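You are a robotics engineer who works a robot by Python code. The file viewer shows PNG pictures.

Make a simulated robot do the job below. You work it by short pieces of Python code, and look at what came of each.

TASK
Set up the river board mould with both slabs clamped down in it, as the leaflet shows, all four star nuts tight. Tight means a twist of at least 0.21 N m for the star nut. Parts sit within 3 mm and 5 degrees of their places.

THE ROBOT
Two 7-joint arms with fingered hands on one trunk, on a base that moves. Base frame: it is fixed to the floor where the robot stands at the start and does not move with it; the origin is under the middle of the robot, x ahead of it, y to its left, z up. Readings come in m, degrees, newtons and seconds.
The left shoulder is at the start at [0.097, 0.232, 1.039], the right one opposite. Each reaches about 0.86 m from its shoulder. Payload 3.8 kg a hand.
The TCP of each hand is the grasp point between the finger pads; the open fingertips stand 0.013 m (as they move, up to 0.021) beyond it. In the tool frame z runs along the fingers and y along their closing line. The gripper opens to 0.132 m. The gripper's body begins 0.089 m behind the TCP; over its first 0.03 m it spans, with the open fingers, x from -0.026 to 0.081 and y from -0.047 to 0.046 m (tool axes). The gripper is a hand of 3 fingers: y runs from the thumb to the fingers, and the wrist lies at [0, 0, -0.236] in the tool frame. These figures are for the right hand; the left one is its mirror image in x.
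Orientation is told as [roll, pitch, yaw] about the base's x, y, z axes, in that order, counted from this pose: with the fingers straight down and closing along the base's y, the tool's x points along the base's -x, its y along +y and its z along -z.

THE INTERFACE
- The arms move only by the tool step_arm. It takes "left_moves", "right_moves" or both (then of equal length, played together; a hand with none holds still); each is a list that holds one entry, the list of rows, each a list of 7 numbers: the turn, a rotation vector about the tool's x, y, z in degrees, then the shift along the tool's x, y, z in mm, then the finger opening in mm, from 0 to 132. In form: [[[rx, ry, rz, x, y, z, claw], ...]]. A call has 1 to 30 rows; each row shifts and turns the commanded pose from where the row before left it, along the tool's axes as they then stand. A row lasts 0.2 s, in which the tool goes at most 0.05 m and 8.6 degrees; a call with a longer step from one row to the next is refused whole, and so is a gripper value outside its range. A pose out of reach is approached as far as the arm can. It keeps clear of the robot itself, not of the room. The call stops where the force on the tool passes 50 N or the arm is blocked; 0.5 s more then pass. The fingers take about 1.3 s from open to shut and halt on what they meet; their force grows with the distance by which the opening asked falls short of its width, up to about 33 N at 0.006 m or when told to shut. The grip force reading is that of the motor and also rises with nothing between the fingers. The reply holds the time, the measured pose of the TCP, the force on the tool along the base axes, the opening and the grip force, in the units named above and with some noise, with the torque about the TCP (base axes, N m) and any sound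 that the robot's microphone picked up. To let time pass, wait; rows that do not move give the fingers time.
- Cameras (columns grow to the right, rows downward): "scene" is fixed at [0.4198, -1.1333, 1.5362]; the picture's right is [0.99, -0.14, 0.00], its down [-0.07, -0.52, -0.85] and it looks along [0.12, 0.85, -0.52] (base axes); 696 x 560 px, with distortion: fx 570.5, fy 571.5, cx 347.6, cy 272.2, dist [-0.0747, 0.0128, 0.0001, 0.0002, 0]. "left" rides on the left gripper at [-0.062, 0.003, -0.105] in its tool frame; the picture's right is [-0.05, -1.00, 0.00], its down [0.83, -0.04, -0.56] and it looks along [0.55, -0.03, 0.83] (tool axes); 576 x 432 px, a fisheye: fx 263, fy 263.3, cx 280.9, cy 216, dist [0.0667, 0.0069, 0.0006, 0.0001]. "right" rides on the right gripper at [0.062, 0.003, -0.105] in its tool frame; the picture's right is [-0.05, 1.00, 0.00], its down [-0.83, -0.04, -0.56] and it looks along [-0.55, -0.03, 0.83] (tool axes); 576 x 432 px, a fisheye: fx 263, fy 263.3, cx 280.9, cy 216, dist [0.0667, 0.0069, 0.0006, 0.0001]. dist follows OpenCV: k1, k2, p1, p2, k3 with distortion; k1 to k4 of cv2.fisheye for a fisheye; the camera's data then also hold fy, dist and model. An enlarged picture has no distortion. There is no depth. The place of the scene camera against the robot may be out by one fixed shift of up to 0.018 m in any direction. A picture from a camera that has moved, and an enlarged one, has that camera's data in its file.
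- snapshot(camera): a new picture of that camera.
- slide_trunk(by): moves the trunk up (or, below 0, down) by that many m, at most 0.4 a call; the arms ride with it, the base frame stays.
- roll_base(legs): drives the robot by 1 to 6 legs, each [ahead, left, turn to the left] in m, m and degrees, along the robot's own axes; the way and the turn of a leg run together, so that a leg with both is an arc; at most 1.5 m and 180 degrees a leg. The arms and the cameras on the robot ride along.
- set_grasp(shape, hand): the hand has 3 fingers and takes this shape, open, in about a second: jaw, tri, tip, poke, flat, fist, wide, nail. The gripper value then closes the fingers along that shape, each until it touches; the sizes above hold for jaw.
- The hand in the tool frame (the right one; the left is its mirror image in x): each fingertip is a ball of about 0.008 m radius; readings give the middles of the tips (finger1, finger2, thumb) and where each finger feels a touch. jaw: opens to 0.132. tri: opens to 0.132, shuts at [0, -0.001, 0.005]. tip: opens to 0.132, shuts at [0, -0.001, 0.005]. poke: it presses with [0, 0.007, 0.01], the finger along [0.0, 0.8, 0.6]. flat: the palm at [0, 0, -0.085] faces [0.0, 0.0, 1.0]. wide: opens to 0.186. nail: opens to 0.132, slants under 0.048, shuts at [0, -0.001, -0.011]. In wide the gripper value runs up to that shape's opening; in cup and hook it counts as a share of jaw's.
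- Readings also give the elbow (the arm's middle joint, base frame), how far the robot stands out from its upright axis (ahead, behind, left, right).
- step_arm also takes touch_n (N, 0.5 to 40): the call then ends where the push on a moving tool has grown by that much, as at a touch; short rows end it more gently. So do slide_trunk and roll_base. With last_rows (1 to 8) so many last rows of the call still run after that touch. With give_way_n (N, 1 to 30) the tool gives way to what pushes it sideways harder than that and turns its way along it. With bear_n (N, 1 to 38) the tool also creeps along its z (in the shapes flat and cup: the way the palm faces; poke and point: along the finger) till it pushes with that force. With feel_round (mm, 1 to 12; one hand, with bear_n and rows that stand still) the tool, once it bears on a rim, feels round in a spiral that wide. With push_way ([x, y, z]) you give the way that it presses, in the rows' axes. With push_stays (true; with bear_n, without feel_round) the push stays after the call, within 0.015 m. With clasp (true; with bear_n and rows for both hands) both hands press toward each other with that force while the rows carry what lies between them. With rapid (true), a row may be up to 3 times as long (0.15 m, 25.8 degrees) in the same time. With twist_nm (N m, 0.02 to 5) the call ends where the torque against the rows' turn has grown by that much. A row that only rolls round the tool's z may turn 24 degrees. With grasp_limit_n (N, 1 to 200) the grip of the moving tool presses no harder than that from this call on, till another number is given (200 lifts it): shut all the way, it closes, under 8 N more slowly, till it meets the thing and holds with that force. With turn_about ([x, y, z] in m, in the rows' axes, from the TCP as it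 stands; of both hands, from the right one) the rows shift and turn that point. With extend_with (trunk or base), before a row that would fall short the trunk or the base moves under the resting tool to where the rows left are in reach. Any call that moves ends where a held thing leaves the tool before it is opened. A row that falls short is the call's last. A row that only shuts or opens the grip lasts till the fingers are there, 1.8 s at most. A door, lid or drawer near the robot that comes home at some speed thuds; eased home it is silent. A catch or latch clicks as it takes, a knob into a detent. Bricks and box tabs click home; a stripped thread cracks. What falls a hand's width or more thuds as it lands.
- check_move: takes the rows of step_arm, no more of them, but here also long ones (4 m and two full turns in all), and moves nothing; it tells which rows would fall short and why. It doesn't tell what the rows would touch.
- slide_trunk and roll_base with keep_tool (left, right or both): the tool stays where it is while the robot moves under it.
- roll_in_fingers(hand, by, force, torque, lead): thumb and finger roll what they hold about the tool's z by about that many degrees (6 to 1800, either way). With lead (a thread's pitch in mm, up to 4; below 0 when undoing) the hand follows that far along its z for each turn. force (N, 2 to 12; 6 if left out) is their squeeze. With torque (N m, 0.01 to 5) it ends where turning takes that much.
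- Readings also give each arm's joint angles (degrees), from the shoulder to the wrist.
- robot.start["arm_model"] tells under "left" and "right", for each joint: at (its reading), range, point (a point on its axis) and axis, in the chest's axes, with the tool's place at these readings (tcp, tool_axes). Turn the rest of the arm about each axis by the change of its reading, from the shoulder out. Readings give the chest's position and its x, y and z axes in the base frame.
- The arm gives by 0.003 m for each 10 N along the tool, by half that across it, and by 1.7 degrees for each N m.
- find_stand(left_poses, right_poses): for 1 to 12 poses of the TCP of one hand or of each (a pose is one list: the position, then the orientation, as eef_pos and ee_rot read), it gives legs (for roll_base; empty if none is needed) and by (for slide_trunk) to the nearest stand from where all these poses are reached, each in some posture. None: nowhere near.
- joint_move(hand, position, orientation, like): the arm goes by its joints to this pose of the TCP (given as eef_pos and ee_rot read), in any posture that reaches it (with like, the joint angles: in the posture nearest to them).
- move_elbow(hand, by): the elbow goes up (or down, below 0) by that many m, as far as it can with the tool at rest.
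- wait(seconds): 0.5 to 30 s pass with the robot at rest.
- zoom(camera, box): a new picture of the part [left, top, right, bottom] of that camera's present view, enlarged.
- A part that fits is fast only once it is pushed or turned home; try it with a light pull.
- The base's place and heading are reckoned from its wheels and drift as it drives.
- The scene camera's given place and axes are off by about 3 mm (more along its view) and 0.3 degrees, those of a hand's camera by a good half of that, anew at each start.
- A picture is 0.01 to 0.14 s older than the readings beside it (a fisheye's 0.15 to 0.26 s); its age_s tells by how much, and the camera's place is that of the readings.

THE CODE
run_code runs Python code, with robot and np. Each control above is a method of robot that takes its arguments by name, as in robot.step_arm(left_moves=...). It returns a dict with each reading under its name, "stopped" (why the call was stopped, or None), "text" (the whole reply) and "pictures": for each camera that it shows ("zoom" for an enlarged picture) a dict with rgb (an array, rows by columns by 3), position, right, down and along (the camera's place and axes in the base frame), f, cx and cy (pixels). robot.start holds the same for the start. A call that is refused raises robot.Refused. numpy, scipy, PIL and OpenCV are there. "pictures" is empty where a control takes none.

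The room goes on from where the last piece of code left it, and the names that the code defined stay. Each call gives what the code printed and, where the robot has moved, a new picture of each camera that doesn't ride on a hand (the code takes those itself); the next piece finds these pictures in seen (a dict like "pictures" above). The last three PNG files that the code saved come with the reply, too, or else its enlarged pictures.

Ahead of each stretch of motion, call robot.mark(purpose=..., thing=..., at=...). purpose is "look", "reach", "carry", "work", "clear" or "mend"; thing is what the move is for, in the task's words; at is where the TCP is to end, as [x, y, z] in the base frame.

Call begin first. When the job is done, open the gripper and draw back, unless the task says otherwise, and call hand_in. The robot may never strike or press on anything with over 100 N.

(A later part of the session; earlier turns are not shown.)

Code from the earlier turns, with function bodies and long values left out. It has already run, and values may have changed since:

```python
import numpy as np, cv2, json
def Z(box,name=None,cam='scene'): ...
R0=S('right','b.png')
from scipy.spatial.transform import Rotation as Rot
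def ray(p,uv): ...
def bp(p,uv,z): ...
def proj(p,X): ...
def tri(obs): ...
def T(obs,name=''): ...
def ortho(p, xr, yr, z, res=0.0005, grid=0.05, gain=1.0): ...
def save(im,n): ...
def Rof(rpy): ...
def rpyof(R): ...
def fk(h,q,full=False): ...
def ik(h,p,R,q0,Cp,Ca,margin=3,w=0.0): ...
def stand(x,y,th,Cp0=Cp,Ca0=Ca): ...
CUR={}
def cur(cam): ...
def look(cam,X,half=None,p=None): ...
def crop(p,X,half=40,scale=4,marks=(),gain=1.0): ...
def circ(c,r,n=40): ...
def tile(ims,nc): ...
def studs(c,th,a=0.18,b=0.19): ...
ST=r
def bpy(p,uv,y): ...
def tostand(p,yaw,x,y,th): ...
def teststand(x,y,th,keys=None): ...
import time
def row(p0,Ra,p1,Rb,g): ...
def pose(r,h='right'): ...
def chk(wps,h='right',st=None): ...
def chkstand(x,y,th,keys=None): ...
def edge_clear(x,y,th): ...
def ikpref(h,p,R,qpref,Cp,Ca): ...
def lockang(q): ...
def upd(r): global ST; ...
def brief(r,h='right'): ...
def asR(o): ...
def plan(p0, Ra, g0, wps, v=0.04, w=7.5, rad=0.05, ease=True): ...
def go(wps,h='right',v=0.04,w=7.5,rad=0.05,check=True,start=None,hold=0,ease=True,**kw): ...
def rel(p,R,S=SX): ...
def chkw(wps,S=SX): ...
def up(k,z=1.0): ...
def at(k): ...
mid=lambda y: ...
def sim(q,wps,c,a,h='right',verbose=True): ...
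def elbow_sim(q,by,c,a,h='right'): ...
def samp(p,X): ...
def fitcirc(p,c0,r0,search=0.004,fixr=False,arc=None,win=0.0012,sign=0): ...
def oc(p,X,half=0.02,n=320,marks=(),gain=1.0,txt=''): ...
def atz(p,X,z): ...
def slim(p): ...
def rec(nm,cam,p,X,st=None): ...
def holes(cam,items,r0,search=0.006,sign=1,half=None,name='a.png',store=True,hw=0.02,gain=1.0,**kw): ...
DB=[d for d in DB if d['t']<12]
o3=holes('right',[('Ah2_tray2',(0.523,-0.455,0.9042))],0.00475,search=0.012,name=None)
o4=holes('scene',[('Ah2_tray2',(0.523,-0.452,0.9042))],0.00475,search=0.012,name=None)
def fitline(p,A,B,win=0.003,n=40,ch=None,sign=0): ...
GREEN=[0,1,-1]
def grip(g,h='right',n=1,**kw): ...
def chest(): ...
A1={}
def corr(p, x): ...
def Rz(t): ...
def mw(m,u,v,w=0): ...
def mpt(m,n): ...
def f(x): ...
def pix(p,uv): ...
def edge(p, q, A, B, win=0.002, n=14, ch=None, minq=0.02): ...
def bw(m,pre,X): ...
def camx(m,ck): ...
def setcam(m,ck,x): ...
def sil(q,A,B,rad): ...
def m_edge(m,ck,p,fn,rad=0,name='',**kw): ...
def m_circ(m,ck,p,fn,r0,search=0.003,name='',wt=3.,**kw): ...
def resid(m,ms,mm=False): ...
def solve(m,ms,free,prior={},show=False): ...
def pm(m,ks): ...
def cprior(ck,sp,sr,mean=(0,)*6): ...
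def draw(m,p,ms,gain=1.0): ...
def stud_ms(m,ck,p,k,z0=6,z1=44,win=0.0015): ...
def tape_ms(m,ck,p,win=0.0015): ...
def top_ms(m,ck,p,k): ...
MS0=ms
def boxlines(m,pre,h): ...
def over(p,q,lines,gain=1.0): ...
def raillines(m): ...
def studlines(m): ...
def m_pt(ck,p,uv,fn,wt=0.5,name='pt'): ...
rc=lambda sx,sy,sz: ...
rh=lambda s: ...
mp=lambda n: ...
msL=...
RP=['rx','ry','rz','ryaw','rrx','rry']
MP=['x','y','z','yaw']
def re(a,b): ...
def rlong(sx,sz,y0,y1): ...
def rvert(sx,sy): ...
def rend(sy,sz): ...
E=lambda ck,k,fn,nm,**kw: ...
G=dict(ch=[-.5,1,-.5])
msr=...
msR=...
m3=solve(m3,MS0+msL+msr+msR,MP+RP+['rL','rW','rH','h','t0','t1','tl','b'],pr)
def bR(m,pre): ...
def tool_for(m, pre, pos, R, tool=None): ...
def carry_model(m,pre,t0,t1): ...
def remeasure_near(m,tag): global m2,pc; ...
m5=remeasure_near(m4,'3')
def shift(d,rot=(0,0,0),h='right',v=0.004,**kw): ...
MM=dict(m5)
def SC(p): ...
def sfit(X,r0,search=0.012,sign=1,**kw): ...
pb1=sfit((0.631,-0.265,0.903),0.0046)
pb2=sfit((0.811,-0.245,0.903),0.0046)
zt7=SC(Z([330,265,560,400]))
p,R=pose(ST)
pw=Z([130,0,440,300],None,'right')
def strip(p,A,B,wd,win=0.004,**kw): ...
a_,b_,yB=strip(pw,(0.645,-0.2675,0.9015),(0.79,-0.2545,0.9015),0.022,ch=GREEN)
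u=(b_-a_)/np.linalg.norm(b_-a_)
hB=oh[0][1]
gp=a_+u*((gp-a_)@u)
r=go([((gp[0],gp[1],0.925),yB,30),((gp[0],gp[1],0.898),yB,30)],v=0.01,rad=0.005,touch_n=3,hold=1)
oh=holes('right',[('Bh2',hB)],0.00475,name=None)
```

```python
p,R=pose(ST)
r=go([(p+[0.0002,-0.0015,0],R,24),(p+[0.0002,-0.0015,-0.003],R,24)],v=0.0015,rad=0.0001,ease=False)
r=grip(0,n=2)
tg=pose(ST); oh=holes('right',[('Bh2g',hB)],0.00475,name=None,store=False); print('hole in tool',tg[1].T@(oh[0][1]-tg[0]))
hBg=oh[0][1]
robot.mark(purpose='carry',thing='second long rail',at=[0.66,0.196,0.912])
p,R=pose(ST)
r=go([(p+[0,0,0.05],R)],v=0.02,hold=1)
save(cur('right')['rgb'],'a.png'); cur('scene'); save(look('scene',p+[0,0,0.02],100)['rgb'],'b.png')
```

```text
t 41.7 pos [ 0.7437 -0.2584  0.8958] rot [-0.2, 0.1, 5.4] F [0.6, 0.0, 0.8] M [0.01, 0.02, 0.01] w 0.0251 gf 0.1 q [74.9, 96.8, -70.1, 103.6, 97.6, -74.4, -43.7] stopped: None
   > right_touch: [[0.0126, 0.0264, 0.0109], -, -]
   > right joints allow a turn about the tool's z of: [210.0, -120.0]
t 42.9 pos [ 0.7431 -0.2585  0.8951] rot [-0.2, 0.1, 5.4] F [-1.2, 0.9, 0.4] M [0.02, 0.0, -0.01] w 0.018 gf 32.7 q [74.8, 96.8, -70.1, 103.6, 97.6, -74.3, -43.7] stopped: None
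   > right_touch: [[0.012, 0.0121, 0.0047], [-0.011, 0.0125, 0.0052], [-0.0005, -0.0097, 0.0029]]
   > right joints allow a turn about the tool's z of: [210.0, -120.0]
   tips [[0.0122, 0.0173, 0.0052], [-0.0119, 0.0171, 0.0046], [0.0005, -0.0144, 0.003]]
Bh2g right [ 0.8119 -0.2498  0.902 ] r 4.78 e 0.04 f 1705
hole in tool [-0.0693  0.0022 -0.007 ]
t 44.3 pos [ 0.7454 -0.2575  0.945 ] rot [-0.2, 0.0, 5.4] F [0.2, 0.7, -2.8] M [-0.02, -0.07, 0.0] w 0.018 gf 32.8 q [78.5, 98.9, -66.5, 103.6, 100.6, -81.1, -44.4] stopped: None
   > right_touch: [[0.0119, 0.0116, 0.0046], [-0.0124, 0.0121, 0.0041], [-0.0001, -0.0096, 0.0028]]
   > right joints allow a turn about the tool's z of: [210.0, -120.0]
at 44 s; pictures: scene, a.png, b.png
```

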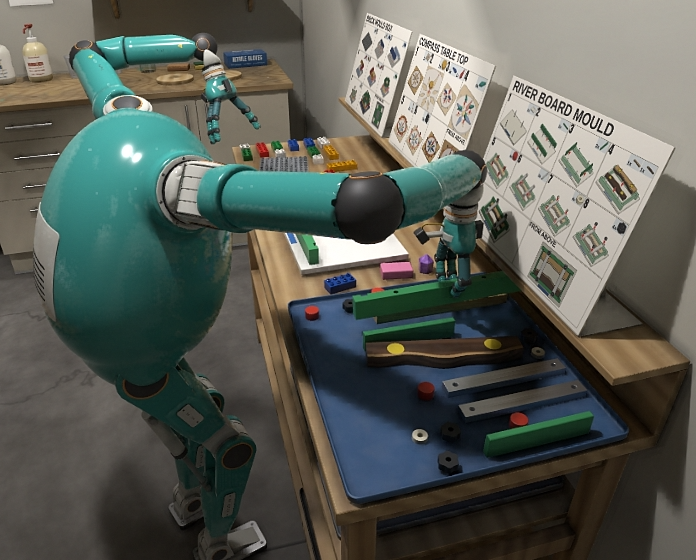

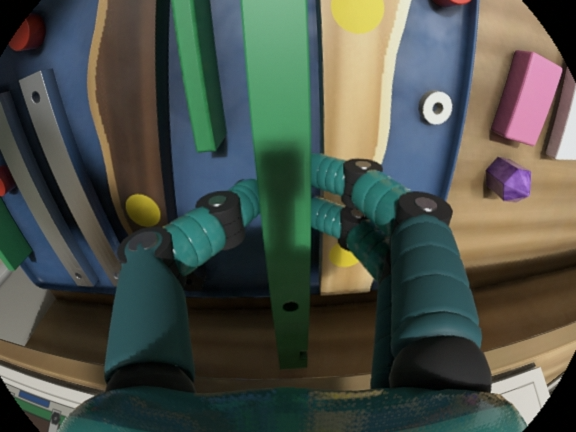

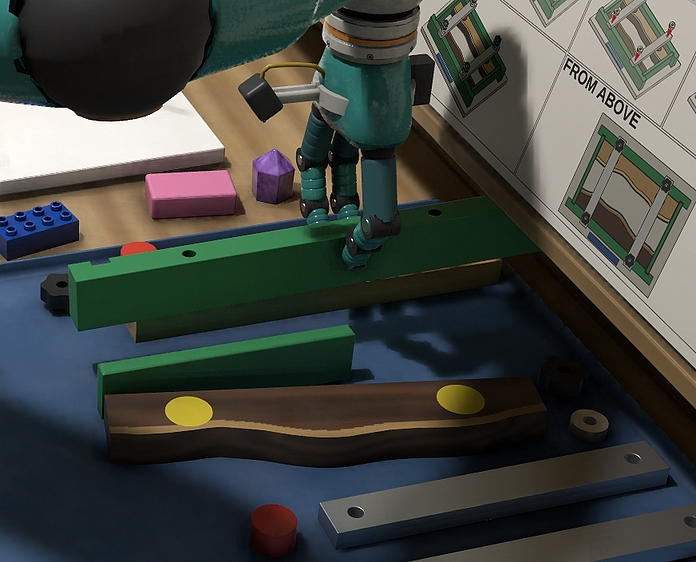

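```python
m=dict(MM); m.update(rL=343.6,rW=22.,rH=40.)
t0=pose(ST); hh=t0[0]+t0[1]@(tg[1].T@(hBg-tg[0])); ctr=hh-0.09*np.array([np.cos(np.radians(5.4)),np.sin(np.radians(5.4)),0])
m.update(rx=ctr[0]*1000,ry=ctr[1]*1000,rz=ctr[2]*1000,ryaw=-84.6,rrx=0.,rry=0.); setcam(m,'R4',[0]*6)
cur('right');cur('scene'); pc={}
pc['R_h']=look('right',bw(m,'r',[0,115,0]),42); pc['R_top']=Z([215,0,335,110],None,'right'); pc['S1']=look('scene',bw(m,'r',[0,-110,-20]),50); pc['S2']=look('scene',bw(m,'r',[0,100,-20]),50)
prr={**cprior('S',3,.02,camx(m,'S')),**cprior('R4',0.3,.05)}
for win in (0.004,0.0012):
    E=lambda ck,k,fn,nm,**kw:m_edge(m,ck,pc[k],fn,0,nm,**{'win':win,**kw})
    ms=m_circ(m,'R4',pc['R_h'],rh(1),0.00475,win*2,'hL',sign=1)+m_circ(m,'S',pc['S1'],rh(-1),0.00475,win*3,'hR',sign=1)+m_circ(m,'S',pc['S2'],rh(1),0.00475,win*3,'hL',sign=1)
    ms+=E('R4','R_h',rlong(-1,0,70,138),'n',**G)+E('R4','R_h',rlong(1,0,70,165),'f',**G)+E('R4','R_top',rlong(-1,0,-70,-20),'n',**G)+E('R4','R_top',rlong(1,0,-70,-20),'f',**G)
    if win<0.002: ms+=E('S','S1',rlong(1,1,-168,-20),'b',**G)+E('S','S1',rvert(1,-1),'v')+E('S','S2',rlong(1,1,50,168),'b',**G)+E('S','S1',rlong(-1,0,-130,-30),'t',**G)+E('R4','R_h',rend(1,0),'e')
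    m=solve(m,ms,RP,{**prr,'rry':(0,2)},True); pm(m,RP); pm(m,prr)
save(tile([draw(m,p,ms,1.3) for p in pc.values()],2),'a.png')
mB=m; tB=t0
tp,tR=tool_for(m,'r',mw(m,m['b']/2,0,m['h']+40+7),Rz(m['yaw'])); print(tp,rpyof(tR))
```

```text
R4:hL 0.01| S:hR 0.02| S:hL 0.02| R4:n 0.05| R4:f -0.00| R4:n -0.03| R4:f 0.02|
rx=719.03(0.61)  ry=-259.50(0.32)  rz=954.64(0.48)  ryaw=-84.39(0.09)  rrx=1.95(0.07)  rry=-0.36(1.77)
S.x=-10.74(0.75)  S.y=-9.48(0.92)  S.z=7.41(0.77)  S.a=-0.09(0.02)  S.b=-0.08(0.02)  S.c=-0.49(0.02)  R4.x=0.02(0.30)  R4.y=0.02(0.30)  R4.z=-0.01(0.30)  R4.a=0.00(0.05)  R4.b=-0.01(0.05)  R4.c=0.01(0.05)
R4:hL 0.02| S:hR 0.10| S:hL 0.05| R4:n -0.02| R4:f 0.04| R4:n -0.08| R4:f 0.05| S:b 0.07| S:v 0.02| S:b -0.02| S:t -0.18| R4:e 0.09|
rx=719.78(0.48)  ry=-259.42(0.32)  rz=954.26(0.44)  ryaw=-84.40(0.06)  rrx=1.88(0.06)  rry=-1.30(0.46)
S.x=-9.69(0.61)  S.y=-8.40(0.75)  S.z=6.40(0.68)  S.a=-0.10(0.02)  S.b=-0.07(0.02)  S.c=-0.49(0.02)  R4.x=0.01(0.30)  R4.y=0.01(0.30)  R4.z=-0.00(0.30)  R4.a=0.00(0.05)  R4.b=-0.04(0.05)  R4.c=0.03(0.05)
[0.6606 0.1963 0.9911] [ 1.0952  1.8885 97.7301]
at 44 s; pictures: a.png
```

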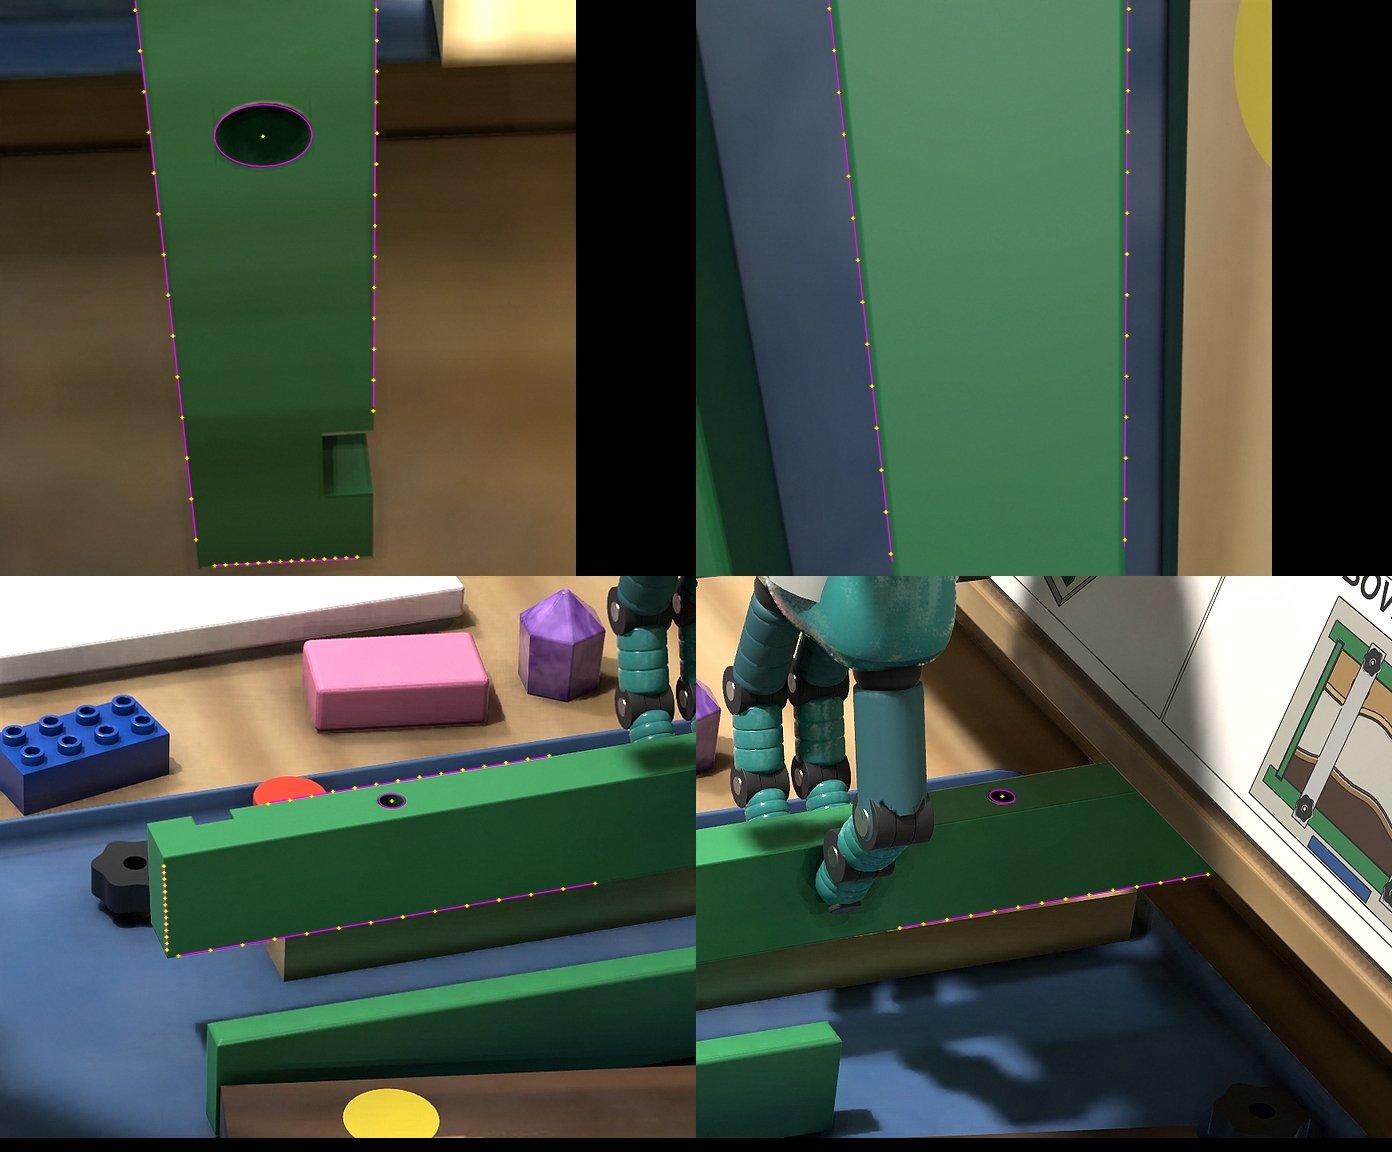

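```python
ps=SC(Z([540,280,696,420],'a.png'))
pr_=Z([60,250,480,420],'b.png','right')
print(ST['right_eef_pos'])
save(look('left',(0.85,-0.2,0.95),60,cur('left'))['rgb'],'c.png')
```

```text
[0.7454, -0.2575, 0.945]
at 44 s; pictures: a.png, b.png, c.png
```

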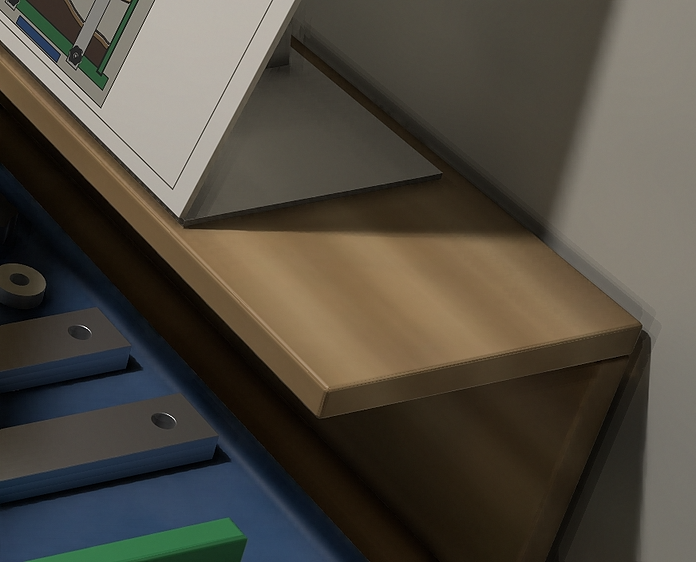

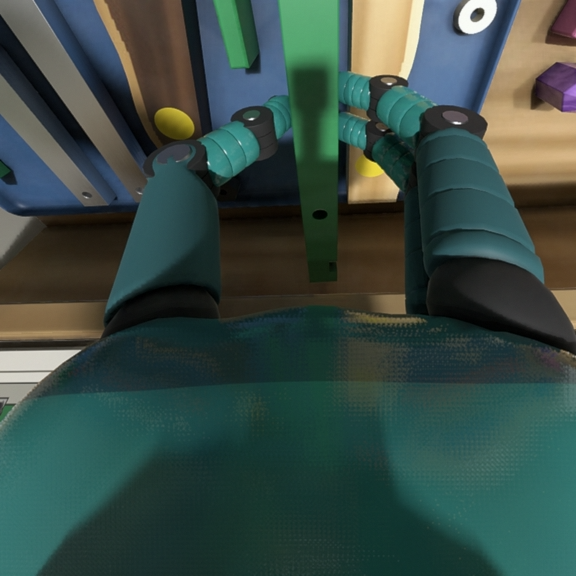

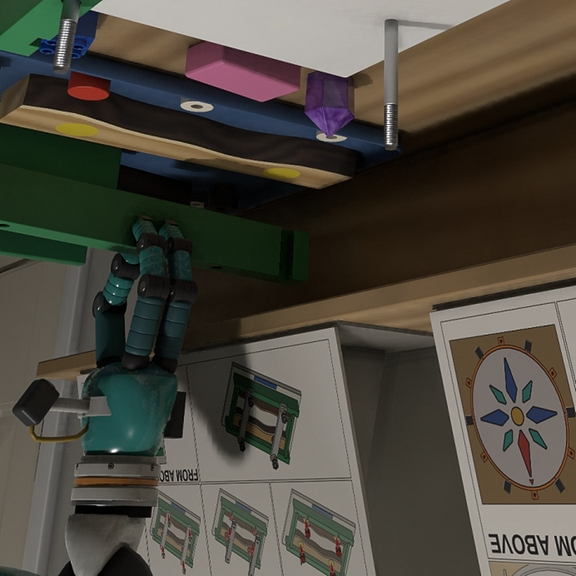

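```python
pl_=corr(look('left',(0.85,-0.2,0.95),60),camx(MM,'L3'))
Xt=T([(ps,(326,390)),(pl_,(39,376))],'top'); Xb=T([(ps,(318,416)),(pl_,(38,362))],'bottom')
print(bp(ps,(0,55),Xt[2]),bp(ps,(0,95),Xb[2]),bp(ps,(641,323),Xt[2]),'leaflet corner',bp(ps,(181,221),Xt[2]))
print('right cam',bp(pr_,(0,308),Xb[2]),bp(pr_,(300,296),Xb[2]),bp(pr_,(576,288),Xb[2]))
print('left',bp(pl_,(576,245),Xb[2]),bp(pl_,(300,302),Xb[2]))
```

```text
top [ 0.8672 -0.6087  1.0045] [1.2, 1.2]
bottom [ 0.8655 -0.6103  0.9925] [2.5, 2.5]
[ 0.8445 -0.3875  1.0045] [ 0.8409 -0.4005  0.9925] [ 1.0037 -0.5904  1.0045] leaflet corner [ 0.8653 -0.5091  1.0045]
right cam [ 0.859  -0.4397  0.9925] [ 0.8332 -0.261   0.9925] [ 0.8159 -0.1168  0.9925]
left [0.7854 0.1216 0.9925] [ 0.8033 -0.1351  0.9925]
at 44 s; pictures: 360_zoom.png
```

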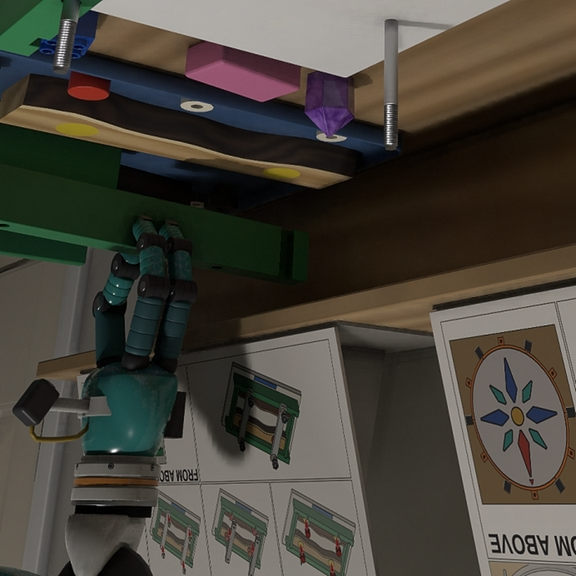

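```python
def shelf_clear(X):
    X=np.atleast_2d(X); u=(X[:,0]-(0.829-0.117*(X[:,1]+0.27)))*0.993   # >0: behind the front edge
    top=1.006; uu=u-np.maximum(X[:,2]-top,0)*0.15
    d=np.where(X[:,2]<0.988,np.hypot(np.minimum(u,0),0.988-X[:,2]),-uu)
    return d
def poses_of(wps,h='right',v=0.04,w=7.5,rad=0.05,start=None):
    p,R=start or pose(ST,h); rows=plan(p,R,0,[(x[0],x[1],0) for x in wps],v,w,rad); o=[]
    for rw in rows:
        p=p+R@np.array(rw[3:6])/1000; R=R@Rot.from_rotvec(rw[:3],degrees=True).as_matrix(); o.append((p,R))
    return o
def audit(wps,pts,**kw):
    for p,R in poses_of(wps,**kw):
        X=p+np.array(pts)@R.T; lo=X[np.argmin(X[:,2])]; print('  tcp',np.round(p,3),'yaw %.0f'%rpyof(R)[2],'shelf %.3f'%shelf_clear(X).min(),'ends',np.round(X[0],3),np.round(X[-1],3))
def intool(m,pre,X,t): return (bw(m,pre,X)-t[0])@t[1]
pts=intool(mB,'r',[(x,y,z) for y in(-172,172) for x in(-11,11) for z in((-40,0) if y<0 else (0,-40))],tB)
Rt=lambda y:Rz(y-rpyof(tR)[2])@tR
wps=[((0.725,-0.2575,0.960),Rt(5.5)),((0.65,-0.245,0.962),Rt(10)),((0.615,-0.12,1.012),Rt(45)),((tp[0],0.13,1.008),Rt(88)),(tp,tR)]
audit(wps,pts,v=0.035,rad=[0.02,0.04,0.08,0.03])
```

```text
tcp [ 0.731 -0.257  0.955] yaw 5 shelf 0.022 ends [ 0.534 -0.266  0.923] [ 0.879 -0.254  0.926]
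  tcp [ 0.699 -0.253  0.961] yaw 7 shelf 0.017 ends [ 0.502 -0.267  0.931] [ 0.846 -0.245  0.931]
  tcp [ 0.67  -0.246  0.962] yaw 9 shelf 0.017 ends [ 0.474 -0.267  0.932] [ 0.817 -0.233  0.932]
  tcp [ 0.651 -0.231  0.968] yaw 14 shelf 0.028 ends [ 0.456 -0.267  0.938] [ 0.796 -0.207  0.938]
  tcp [ 0.639 -0.207  0.977] yaw 21 shelf 0.036 ends [ 0.451 -0.267  0.947] [ 0.78  -0.165  0.947]
  tcp [ 0.632 -0.182  0.987] yaw 28 shelf 0.045 ends [ 0.453 -0.264  0.957] [ 0.767 -0.122  0.957]
  tcp [ 0.627 -0.155  0.996] yaw 35 shelf 0.054 ends [ 0.458 -0.259  0.967] [ 0.753 -0.08   0.967]
  tcp [ 0.623 -0.128  1.003] yaw 42 shelf 0.063 ends [ 0.469 -0.252  0.973] [ 0.739 -0.037  0.973]
  tcp [ 0.623 -0.098  1.008] yaw 48 shelf 0.069 ends [ 0.484 -0.238  0.978] [0.728 0.004 0.978]
  tcp [ 0.625 -0.068  1.01 ] yaw 54 shelf 0.072 ends [ 0.5   -0.221  0.981] [0.72  0.044 0.981]
  tcp [ 0.63  -0.036  1.011] yaw 59 shelf 0.074 ends [ 0.521 -0.201  0.981] [0.714 0.085 0.981]
  tcp [ 0.636 -0.003  1.01 ] yaw 65 shelf 0.075 ends [ 0.543 -0.178  0.98 ] [0.707 0.125 0.98 ]
  tcp [0.642 0.029 1.01 ] yaw 71 shelf 0.078 ends [ 0.567 -0.154  0.98 ] [0.7   0.164 0.98 ]
  tcp [0.648 0.062 1.009] yaw 76 shelf 0.081 ends [ 0.591 -0.127  0.979] [0.693 0.202 0.979]
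  tcp [0.654 0.094 1.009] yaw 82 shelf 0.085 ends [ 0.616 -0.099  0.979] [0.685 0.238 0.979]
  tcp [0.659 0.127 1.007] yaw 88 shelf 0.090 ends [ 0.64  -0.07   0.977] [0.675 0.273 0.977]
  tcp [0.661 0.159 1.001] yaw 92 shelf 0.097 ends [ 0.658 -0.038  0.971] [0.665 0.306 0.971]
  tcp [0.661 0.185 0.994] yaw 96 shelf 0.103 ends [ 0.671 -0.012  0.964] [0.655 0.332 0.964]
  tcp [0.661 0.196 0.991] yaw 98 shelf 0.098 ends [ 0.677 -0.001  0.961] [0.651 0.343 0.961]
at 44 s; pictures: none, as the robot has not moved
```

```python
wps[0]=((0.725,-0.2575,0.954),Rt(5.5)); wps[1]=((0.645,-0.245,0.958),Rt(10))
r=go(wps,v=0.035,rad=[0.02,0.04,0.08,0.03],hold=2)
m=carry_model(mB,'r',tB,pose(ST)); setcam(m,'S',camx(MM,'S')); setcam(m,'L5',camx(MM,'L3')); setcam(m,'R5',[0]*6)
cur('left');cur('right');cur('scene'); pc={}
pc['L_a']=look('left',bw(m,'r',[0,130,-35]),48); pc['L_b']=look('left',bw(m,'r',[0,-100,-45]),42); pc['L_st']=look('left',mpt(m,'bNL')+[0,-0.02,0.03],50)
pc['S']=look('scene',bw(m,'r',[0,-110,-50]),48)
pc['R_h']=look('right',bw(m,'r',[0,115,0]),42); pc['R_top']=Z([215,0,335,110],None,'right'); pc['R_NL']=look('right',mw(m,-95,90,55),40); pc['R_NR']=look('right',mw(m,-95,-90,55),40)
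CK={'L':'L5','S':'S','R':'R5'}
ims=[over(p,corr(p,camx(m,CK[k[0]])),raillines(m)+studlines(m),1.3) for k,p in pc.items()]
save(tile(ims[:4],2),'a.png'); save(tile(ims[4:],2),'b.png'); save(CUR['right']['rgb'],'c.png')
```

```text
t 48.7 pos [0.6588 0.1945 0.9926] rot [1.2, 1.6, 97.7] F [0.1, -0.1, -3.2] M [0.05, -0.05, 0.02] w 0.0181 gf 33.2 q [107.3, 26.8, -67.3, 61.3, 90.9, -99.4, -103.7] stopped: None
   > right_touch: [[0.0122, 0.0124, 0.0045], [-0.012, 0.0122, 0.0051], [0.0002, -0.0102, 0.0028]]
   > right joints allow a turn about the tool's z of: [270.0, -60.0]
at 49 s; pictures: scene, a.png, b.png, c.png
```

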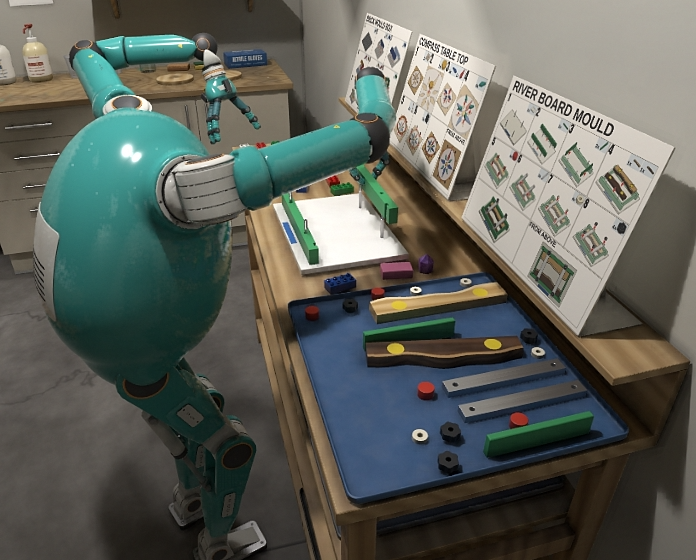

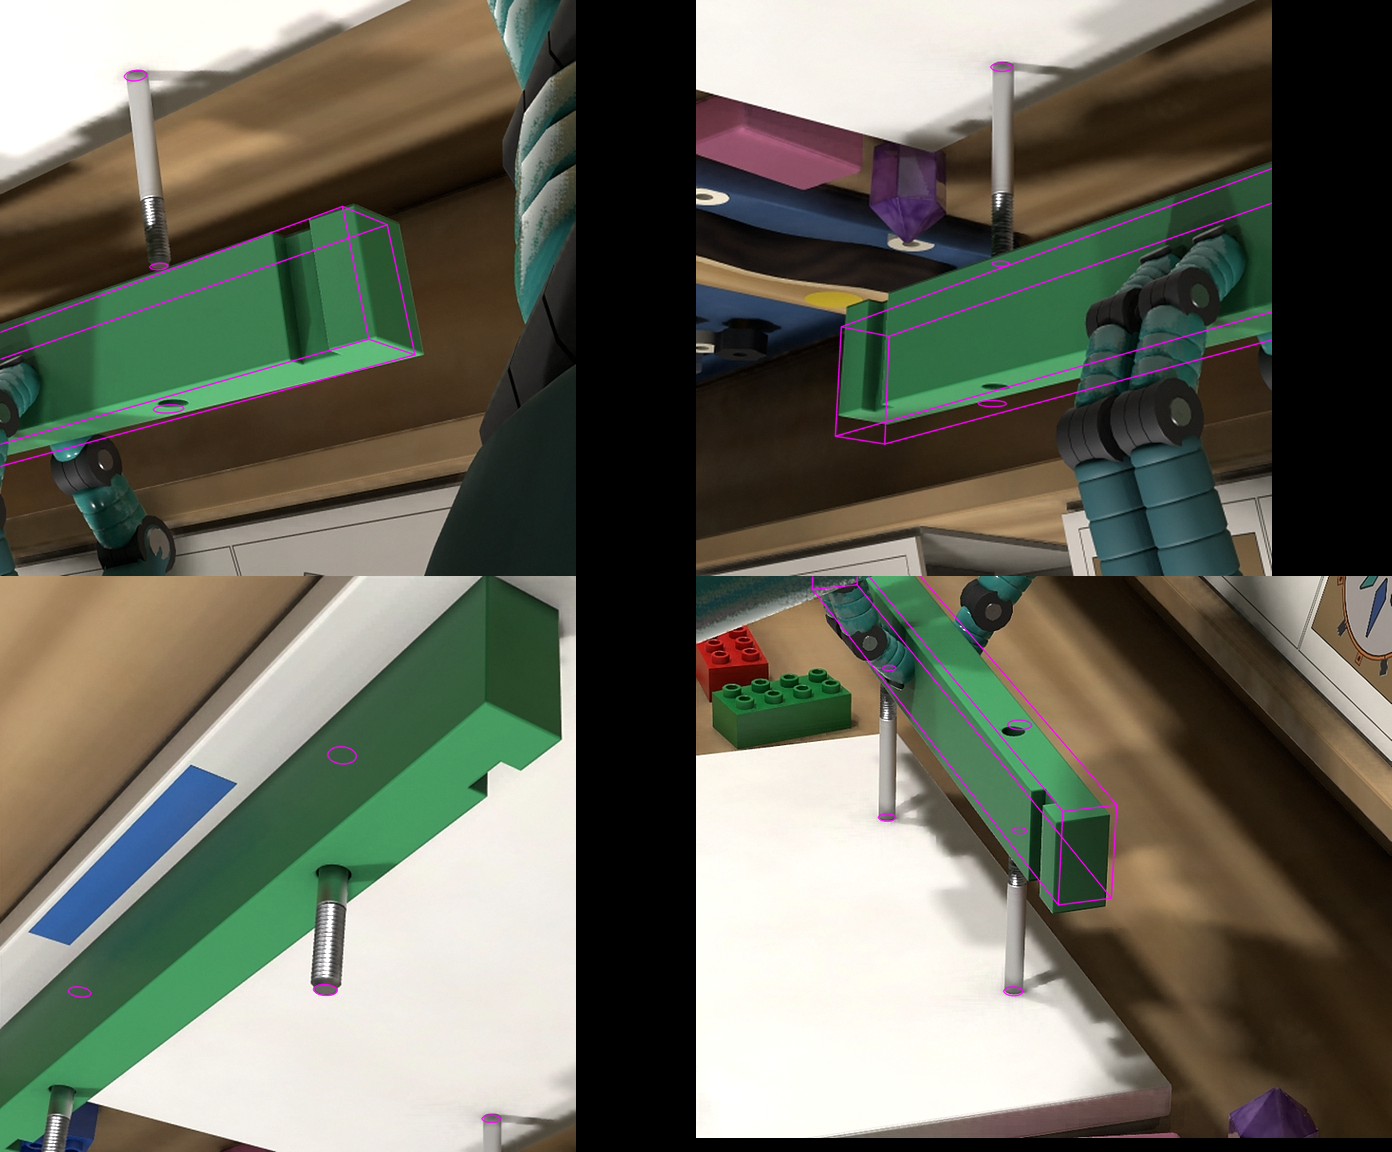

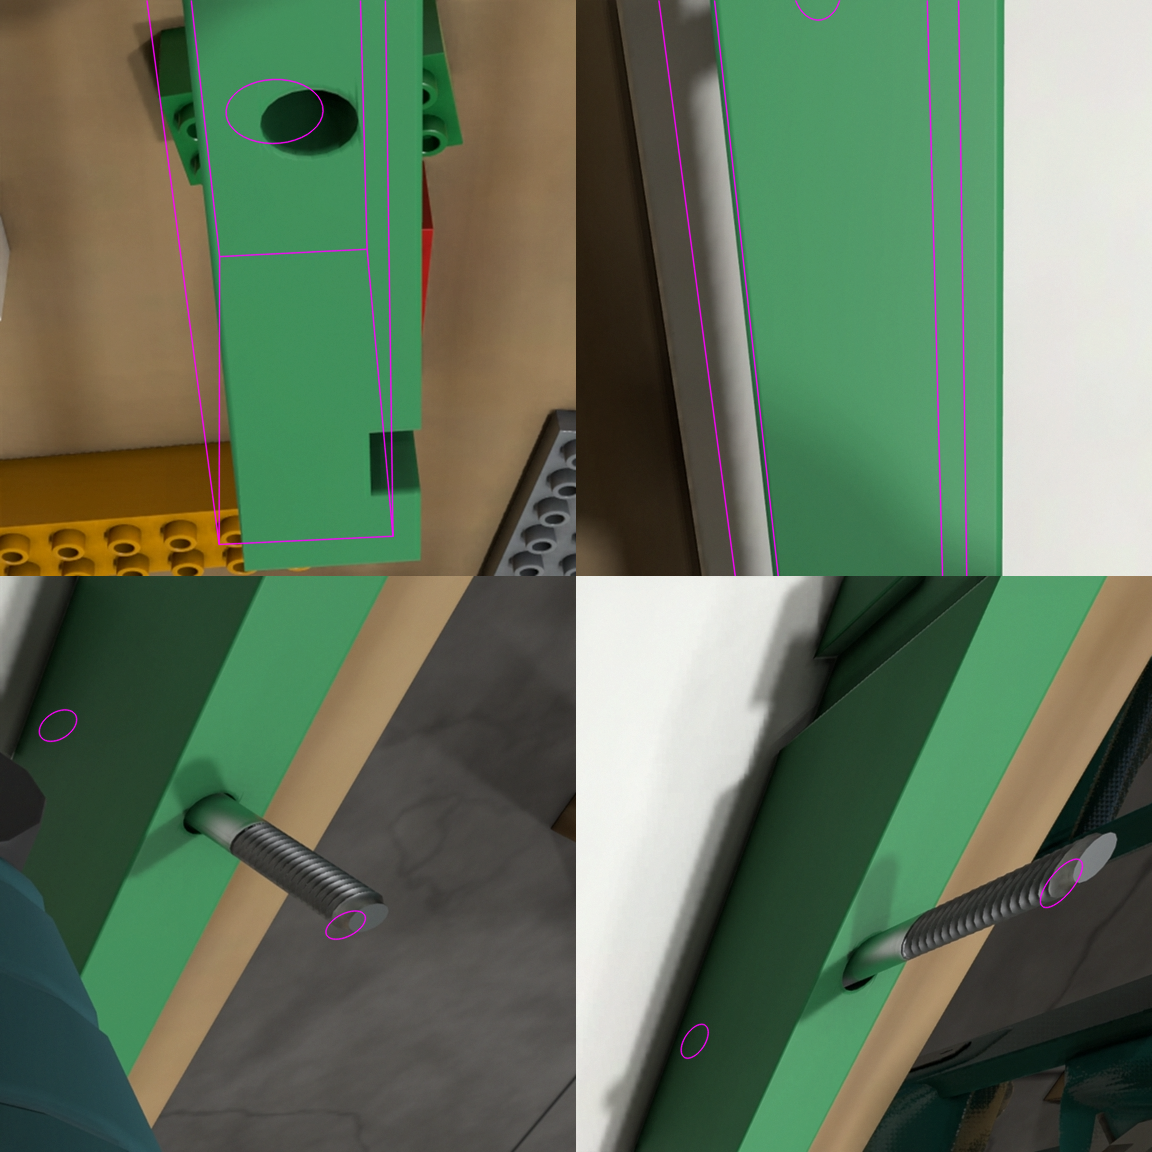

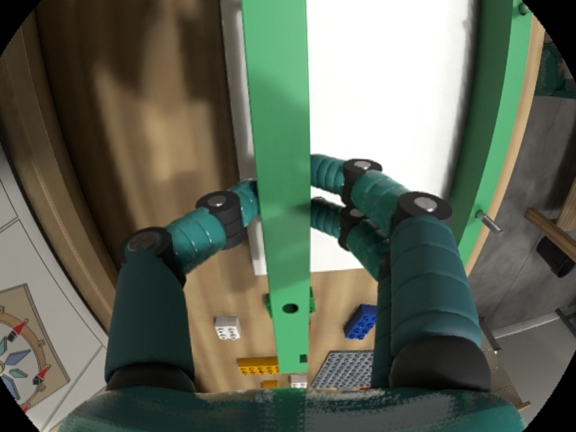

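```python
def camR(p): return np.array([p['right'],p['down'],p['along']]).T
for d in DB:
    if d['cam']=='right':
        p,R=d['tool']; print(d['t'],R.T@(d['p']['position']-p),np.round(Rot.from_matrix(R.T@camR(d['p'])).as_euler('xyz',degrees=True),2))
o=robot.snapshot(camera='right'); print(o['taken'],o['text']); q=o['pictures']['right']
p,R=pose(ST); print(R.T@(q['position']-p),np.round(Rot.from_matrix(R.T@camR(q)).as_euler('xyz',degrees=True),2))
for q,(p,R) in ((R0,pose(robot.start)),(pc['R_h'],pose(ST))): print(R.T@(q['position']-p),np.round(Rot.from_matrix(R.T@camR(q)).as_euler('xyz',degrees=True),2))
print(mB['rx'],tB[0],intool(mB,'r',[0,90,0],tB),intool(m,'r',[0,90,0],pose(ST)))
```

```text
10.8 [ 0.0607  0.0022 -0.1052] [-33.82   0.02  92.99]
10.8 [ 0.0607  0.0022 -0.1052] [-33.82   0.02  92.99]
12.7 [ 0.0631  0.0021 -0.1045] [-33.72   0.06  92.91]
14.1 [ 0.0595  0.0017 -0.105 ] [-33.66  -0.14  92.94]
37.6 [ 0.0633  0.003  -0.1045] [-33.74   0.09  92.94]
40.4 [ 0.0622  0.004  -0.1034] [-33.79  -0.02  93.03]
 taken
[ 0.0612  0.0052 -0.1059] [-33.62  -0.01  92.99]
[ 0.0632  0.0027 -0.1056] [-33.65  -0.    92.92]
[ 0.0612  0.0052 -0.1059] [-33.62  -0.01  92.99]
719.7814202959732 [ 0.7454 -0.2575  0.945 ] [-0.0643  0.0008 -0.0122] [-0.0643  0.0008 -0.0122]
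at 49 s; pictures: none, as the robot has not moved
```

```python
CAMT={}
MNT=np.array([0.062,0.003,-0.105]); MNR=Rot.from_euler('xyz',[-33.72,0,92.95],degrees=True).as_matrix()
LREF=(A1['NR']['position'].copy(),camR(A1['NR']))
def rv(x): return Rot.from_rotvec(x,degrees=True).as_matrix()
def own(m,ck): return np.array([m[ck+'.'+k] for k in 'xyzabc'])
def camx(m,ck):
    x=own(m,ck)
    if ck not in CAMT: return x
    kind,tool,C0,Rc0=CAMT[ck]
    if kind=='right':
        u=own(m,'M'); Rt=rv(x[3:])@tool[1]; C=tool[0]+x[:3]/1000+Rt@(MNT+u[:3]/1000); Rc=Rt@rv(u[3:])@MNR
    else:
        u=own(m,'L'); C=LREF[0]+(u[:3]+x[:3])/1000; Rc=rv(x[3:])@rv(u[3:])@LREF[1]
    return np.r_[(C-C0)*1000,Rot.from_matrix(Rc@np.linalg.inv(Rc0)).as_rotvec(degrees=True)]
def reg(m,ck,kind,p,tool=None):
    CAMT[ck]=(kind,tool or pose(ST,kind),p['position'].copy(),camR(p)); setcam(m,ck,[0]*6)
setcam(m,'M',[0]*6); setcam(m,'L',own(m3,'L1'))
reg(m,'L1','left',A1['NR']); reg(m,'L2','left',msL[0]['p']); reg(m,'L5','left',pc['L_a'])
reg(m,'R2','right',msr[0]['p'],(np.array([0.4715,0.1516,0.9942]),Rof([0,-0.2,-81.9]))); reg(m,'R5','right',pc['R_h'])
# first-rail measurements keep their own pose under prefix q
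for k in ('x','y','z','yaw','rx','ry'): m['q'+k]=m3['r'+k]
def asq(e):
    e=dict(e); f0=e['fn']; e['fn']=lambda m:f0({**m,**{'r'+k:m['q'+k] for k in ('x','y','z','yaw','rx','ry')}}); return e
OLD=MS0+msL+msR+[asq(e) for e in msr]; QP=['qx','qy','qz','qyaw','qrx','qry']
for k in ('S','L0'): setcam(m,k,own(m3,k))
cl=m_pt('R5',pc['R_NL'],(368,341),mp('sNL'),1.)+m_pt('R5',pc['R_NR'],(519,281),mp('sNR'),1.)
cl2=m_pt('R5',pc['R_h'],(309,122),rh(1))+m_pt('R5',pc['R_h'],(244,570),rc(1,1,0))+m_pt('R5',pc['R_h'],(421,560),rc(-1,1,0))+m_pt('L5',pc['L_a'],(174,403),rh(1))+m_pt('L5',pc['L_b'],(299,386),rh(-1))+m_pt('S',pc['S'],(317,155),rh(-1))+m_pt('S',pc['S'],(357,336),rc(-1,-1,1))+m_pt('L5',pc['L_a'],(356,204),rc(-1,1,1))
base5=lambda win:stud_ms(m,'L5',pc['L_a'],'FL',win=win)+stud_ms(m,'L5',pc['L_b'],'FR',win=win)+tape_ms(m,'L5',pc['L_st'],win)+stud_ms(m,'L5',pc['L_st'],'NL',50,70,win=win)+stud_ms(m,'S',pc['S'],'FR',win=win)+stud_ms(m,'S',pc['S'],'FL',win=win)
PR={**cprior('S',30,.5),**cprior('L0',30,.8),**cprior('L',6,.4),**cprior('M',1.7,.2)}
for k in('L1','L2','L5'): PR.update(cprior(k,.5,.08))
for k in('R2','R5'): PR.update(cprior(k,.4,.1))
t=time.time()
m=solve(m,OLD+cl+cl2+base5(0.002),MP+RP+QP,PR); print(time.time()-t); pm(m,MP+RP)
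def far_ms(m,L,R_,win):
    E=lambda ck,k,fn,nm,**kw:m_edge(m,ck,pc[k],fn,0,nm,**{'win':win,**kw})
    ms=m_circ(m,R_,pc['R_h'],rh(1),0.00475,win*1.5,'hL',sign=1)+m_circ(m,L,pc['L_a'],rh(1),0.00475,win,'hL',sign=1,wt=1.5)+m_circ(m,L,pc['L_b'],rh(-1),0.00475,win,'hR',sign=1,wt=1.5)+m_circ(m,'S',pc['S'],rh(-1),0.00475,win*1.5,'hR',sign=1)
    ms+=E(R_,'R_h',rlong(-1,0,70,138),'n',**G)+E(R_,'R_h',rlong(1,0,70,165),'f',**G)+E(R_,'R_top',rlong(-1,0,-70,-20),'n',**G)+E(R_,'R_top',rlong(1,0,-70,-20),'f',**G)+E(R_,'R_h',rend(1,0),'e')
    ms+=E(L,'L_a',rlong(-1,1,40,138),'nb',**G)+E(L,'L_a',rlong(1,0,70,168),'ft',**G)+E(L,'L_a',rvert(1,1),'v',**G)+E(L,'L_a',rend(1,1),'eb',**G)+E(L,'L_b',rlong(-1,1,-138,20),'nb',**G)+E(L,'L_b',rvert(-1,-1),'v',**G)+E(L,'L_b',rlong(1,0,-168,-70),'ft',**G)
    ms+=E('S','S',rvert(1,-1),'v',**G)+E('S','S',rend(-1,1),'eb',**G)+E('S','S',rlong(-1,1,-138,0),'nb',**G)+E('S','S',rlong(1,0,-168,0),'ft',**G)
    return ms
ms5=far_ms(m,'L5','R5',0.0012)+base5(0.0012)+cl+stud_ms(m,'R5',pc['R_NL'],'NL',50,70)+stud_ms(m,'R5',pc['R_NR'],'NR',50,70)
m=solve(m,OLD+ms5,MP+RP+QP,PR); solve(m,ms5,['h'],{},True); pm(m,MP+RP); pm(m,PR)
for s,k in((-1,'FR'),(1,'FL')): print(k,'stud - hole bottom (mm)',1000*(mpt(m,'s'+k)-bw(m,'r',[0,s*90,-m['rH']])))
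ims=[draw(m,p,ms5,1.2) for k,p in pc.items()]; save(tile(ims[:4],2),'a.png'); save(tile(ims[4:],2),'b.png')
```

```text
30.12241768836975
x=570.57(0.37)  y=156.39(0.39)  z=879.95(1.68)  yaw=7.92(0.17)  rx=660.73(0.42)  ry=170.94(0.63)  rz=1000.71(1.72)  ryaw=7.95(0.23)  rrx=1.56(0.16)  rry=-1.41(0.94)
R5:hL 0.02| L5:hL 0.08| L5:hR 0.39| S:hR 0.14| R5:n -0.04| R5:f -0.03| R5:n 0.04| R5:f -0.06| R5:e -0.01| L5:nb -0.11| L5:ft 0.15| L5:v -0.09| L5:eb -0.07| L5:nb -0.10| L5:v -0.13| L5:ft 0.12| S:v 0.08| S:eb -0.12| S:nb 0.30| S:ft -0.05| L5:FL+ -0.16| L5:FL- -0.08| L5:FR+ 0.81| L5:FR- -0.11| L5:t0 0.05| L5:t1 0.08| L5:tR 0.04| L5:tL 0.02| L5:NL+ 0.25| L5:NL- -0.13| S:FR+ 0.08| S:FR- -0.03| S:FL+ 0.11| S:FL- -0.13| R5:pt 0.07| R5:pt 0.26| R5:NL+ 0.16| R5:NL- -0.07| R5:NR+ 0.12| R5:NR- -0.20|
x=570.42(0.31)  y=156.63(0.33)  z=880.01(1.67)  yaw=7.96(0.17)  rx=660.73(0.30)  ry=170.46(0.44)  rz=1000.97(1.67)  ryaw=7.84(0.17)  rrx=1.48(0.06)  rry=-1.32(0.33)
S.x=-6.93(3.91)  S.y=-9.71(1.13)  S.z=4.91(2.44)  S.a=-0.01(0.08)  S.b=-0.04(0.08)  S.c=-0.48(0.17)  L0.x=4.68(0.97)  L0.y=-7.40(1.02)  L0.z=2.70(1.75)  L0.a=-0.11(0.21)  L0.b=-0.00(0.13)  L0.c=-0.64(0.18)  L.x=-1.12(1.05)  L.y=2.56(0.99)  L.z=3.91(1.74)  L.a=0.23(0.07)  L.b=-0.11(0.09)  L.c=0.02(0.17)  M.x=-1.83(0.44)  M.y=-0.32(0.38)  M.z=0.31(1.63)  M.a=0.00(0.10)  M.b=0.10(0.09)  M.c=-0.08(0.16)  L1.x=0.02(0.37)  L1.y=-0.00(0.36)  L1.z=0.49(0.41)  L1.a=-0.02(0.06)  L1.b=-0.03(0.07)  L1.c=0.03(0.05)  L2.x=0.02(0.37)  L2.y=0.11(0.37)  L2.z=-0.02(0.42)  L2.a=0.02(0.06)  L2.b=0.01(0.07)  L2.c=-0.03(0.05)  L5.x=-0.04(0.36)  L5.y=-0.08(0.36)  L5.z=-0.44(0.41)  L5.a=0.01(0.06)  L5.b=0.02(0.06)  L5.c=0.00(0.05)  R2.x=-0.00(0.40)  R2.y=-0.06(0.40)  R2.z=-0.30(0.33)  R2.a=0.02(0.08)  R2.b=0.08(0.09)  R2.c=0.07(0.08)  R5.x=0.01(0.40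)  R5.y=0.05(0.40)  R5.z=0.28(0.33)  R5.a=-0.01(0.08)  R5.b=0.07(0.09)  R5.c=-0.05(0.08)
FR stud - hole bottom (mm) [ 3.1443 -1.8309 -3.8175]
FL stud - hole bottom (mm) [ 2.8712 -1.8087 -8.4507]
at 49 s; pictures: a.png, b.png
```

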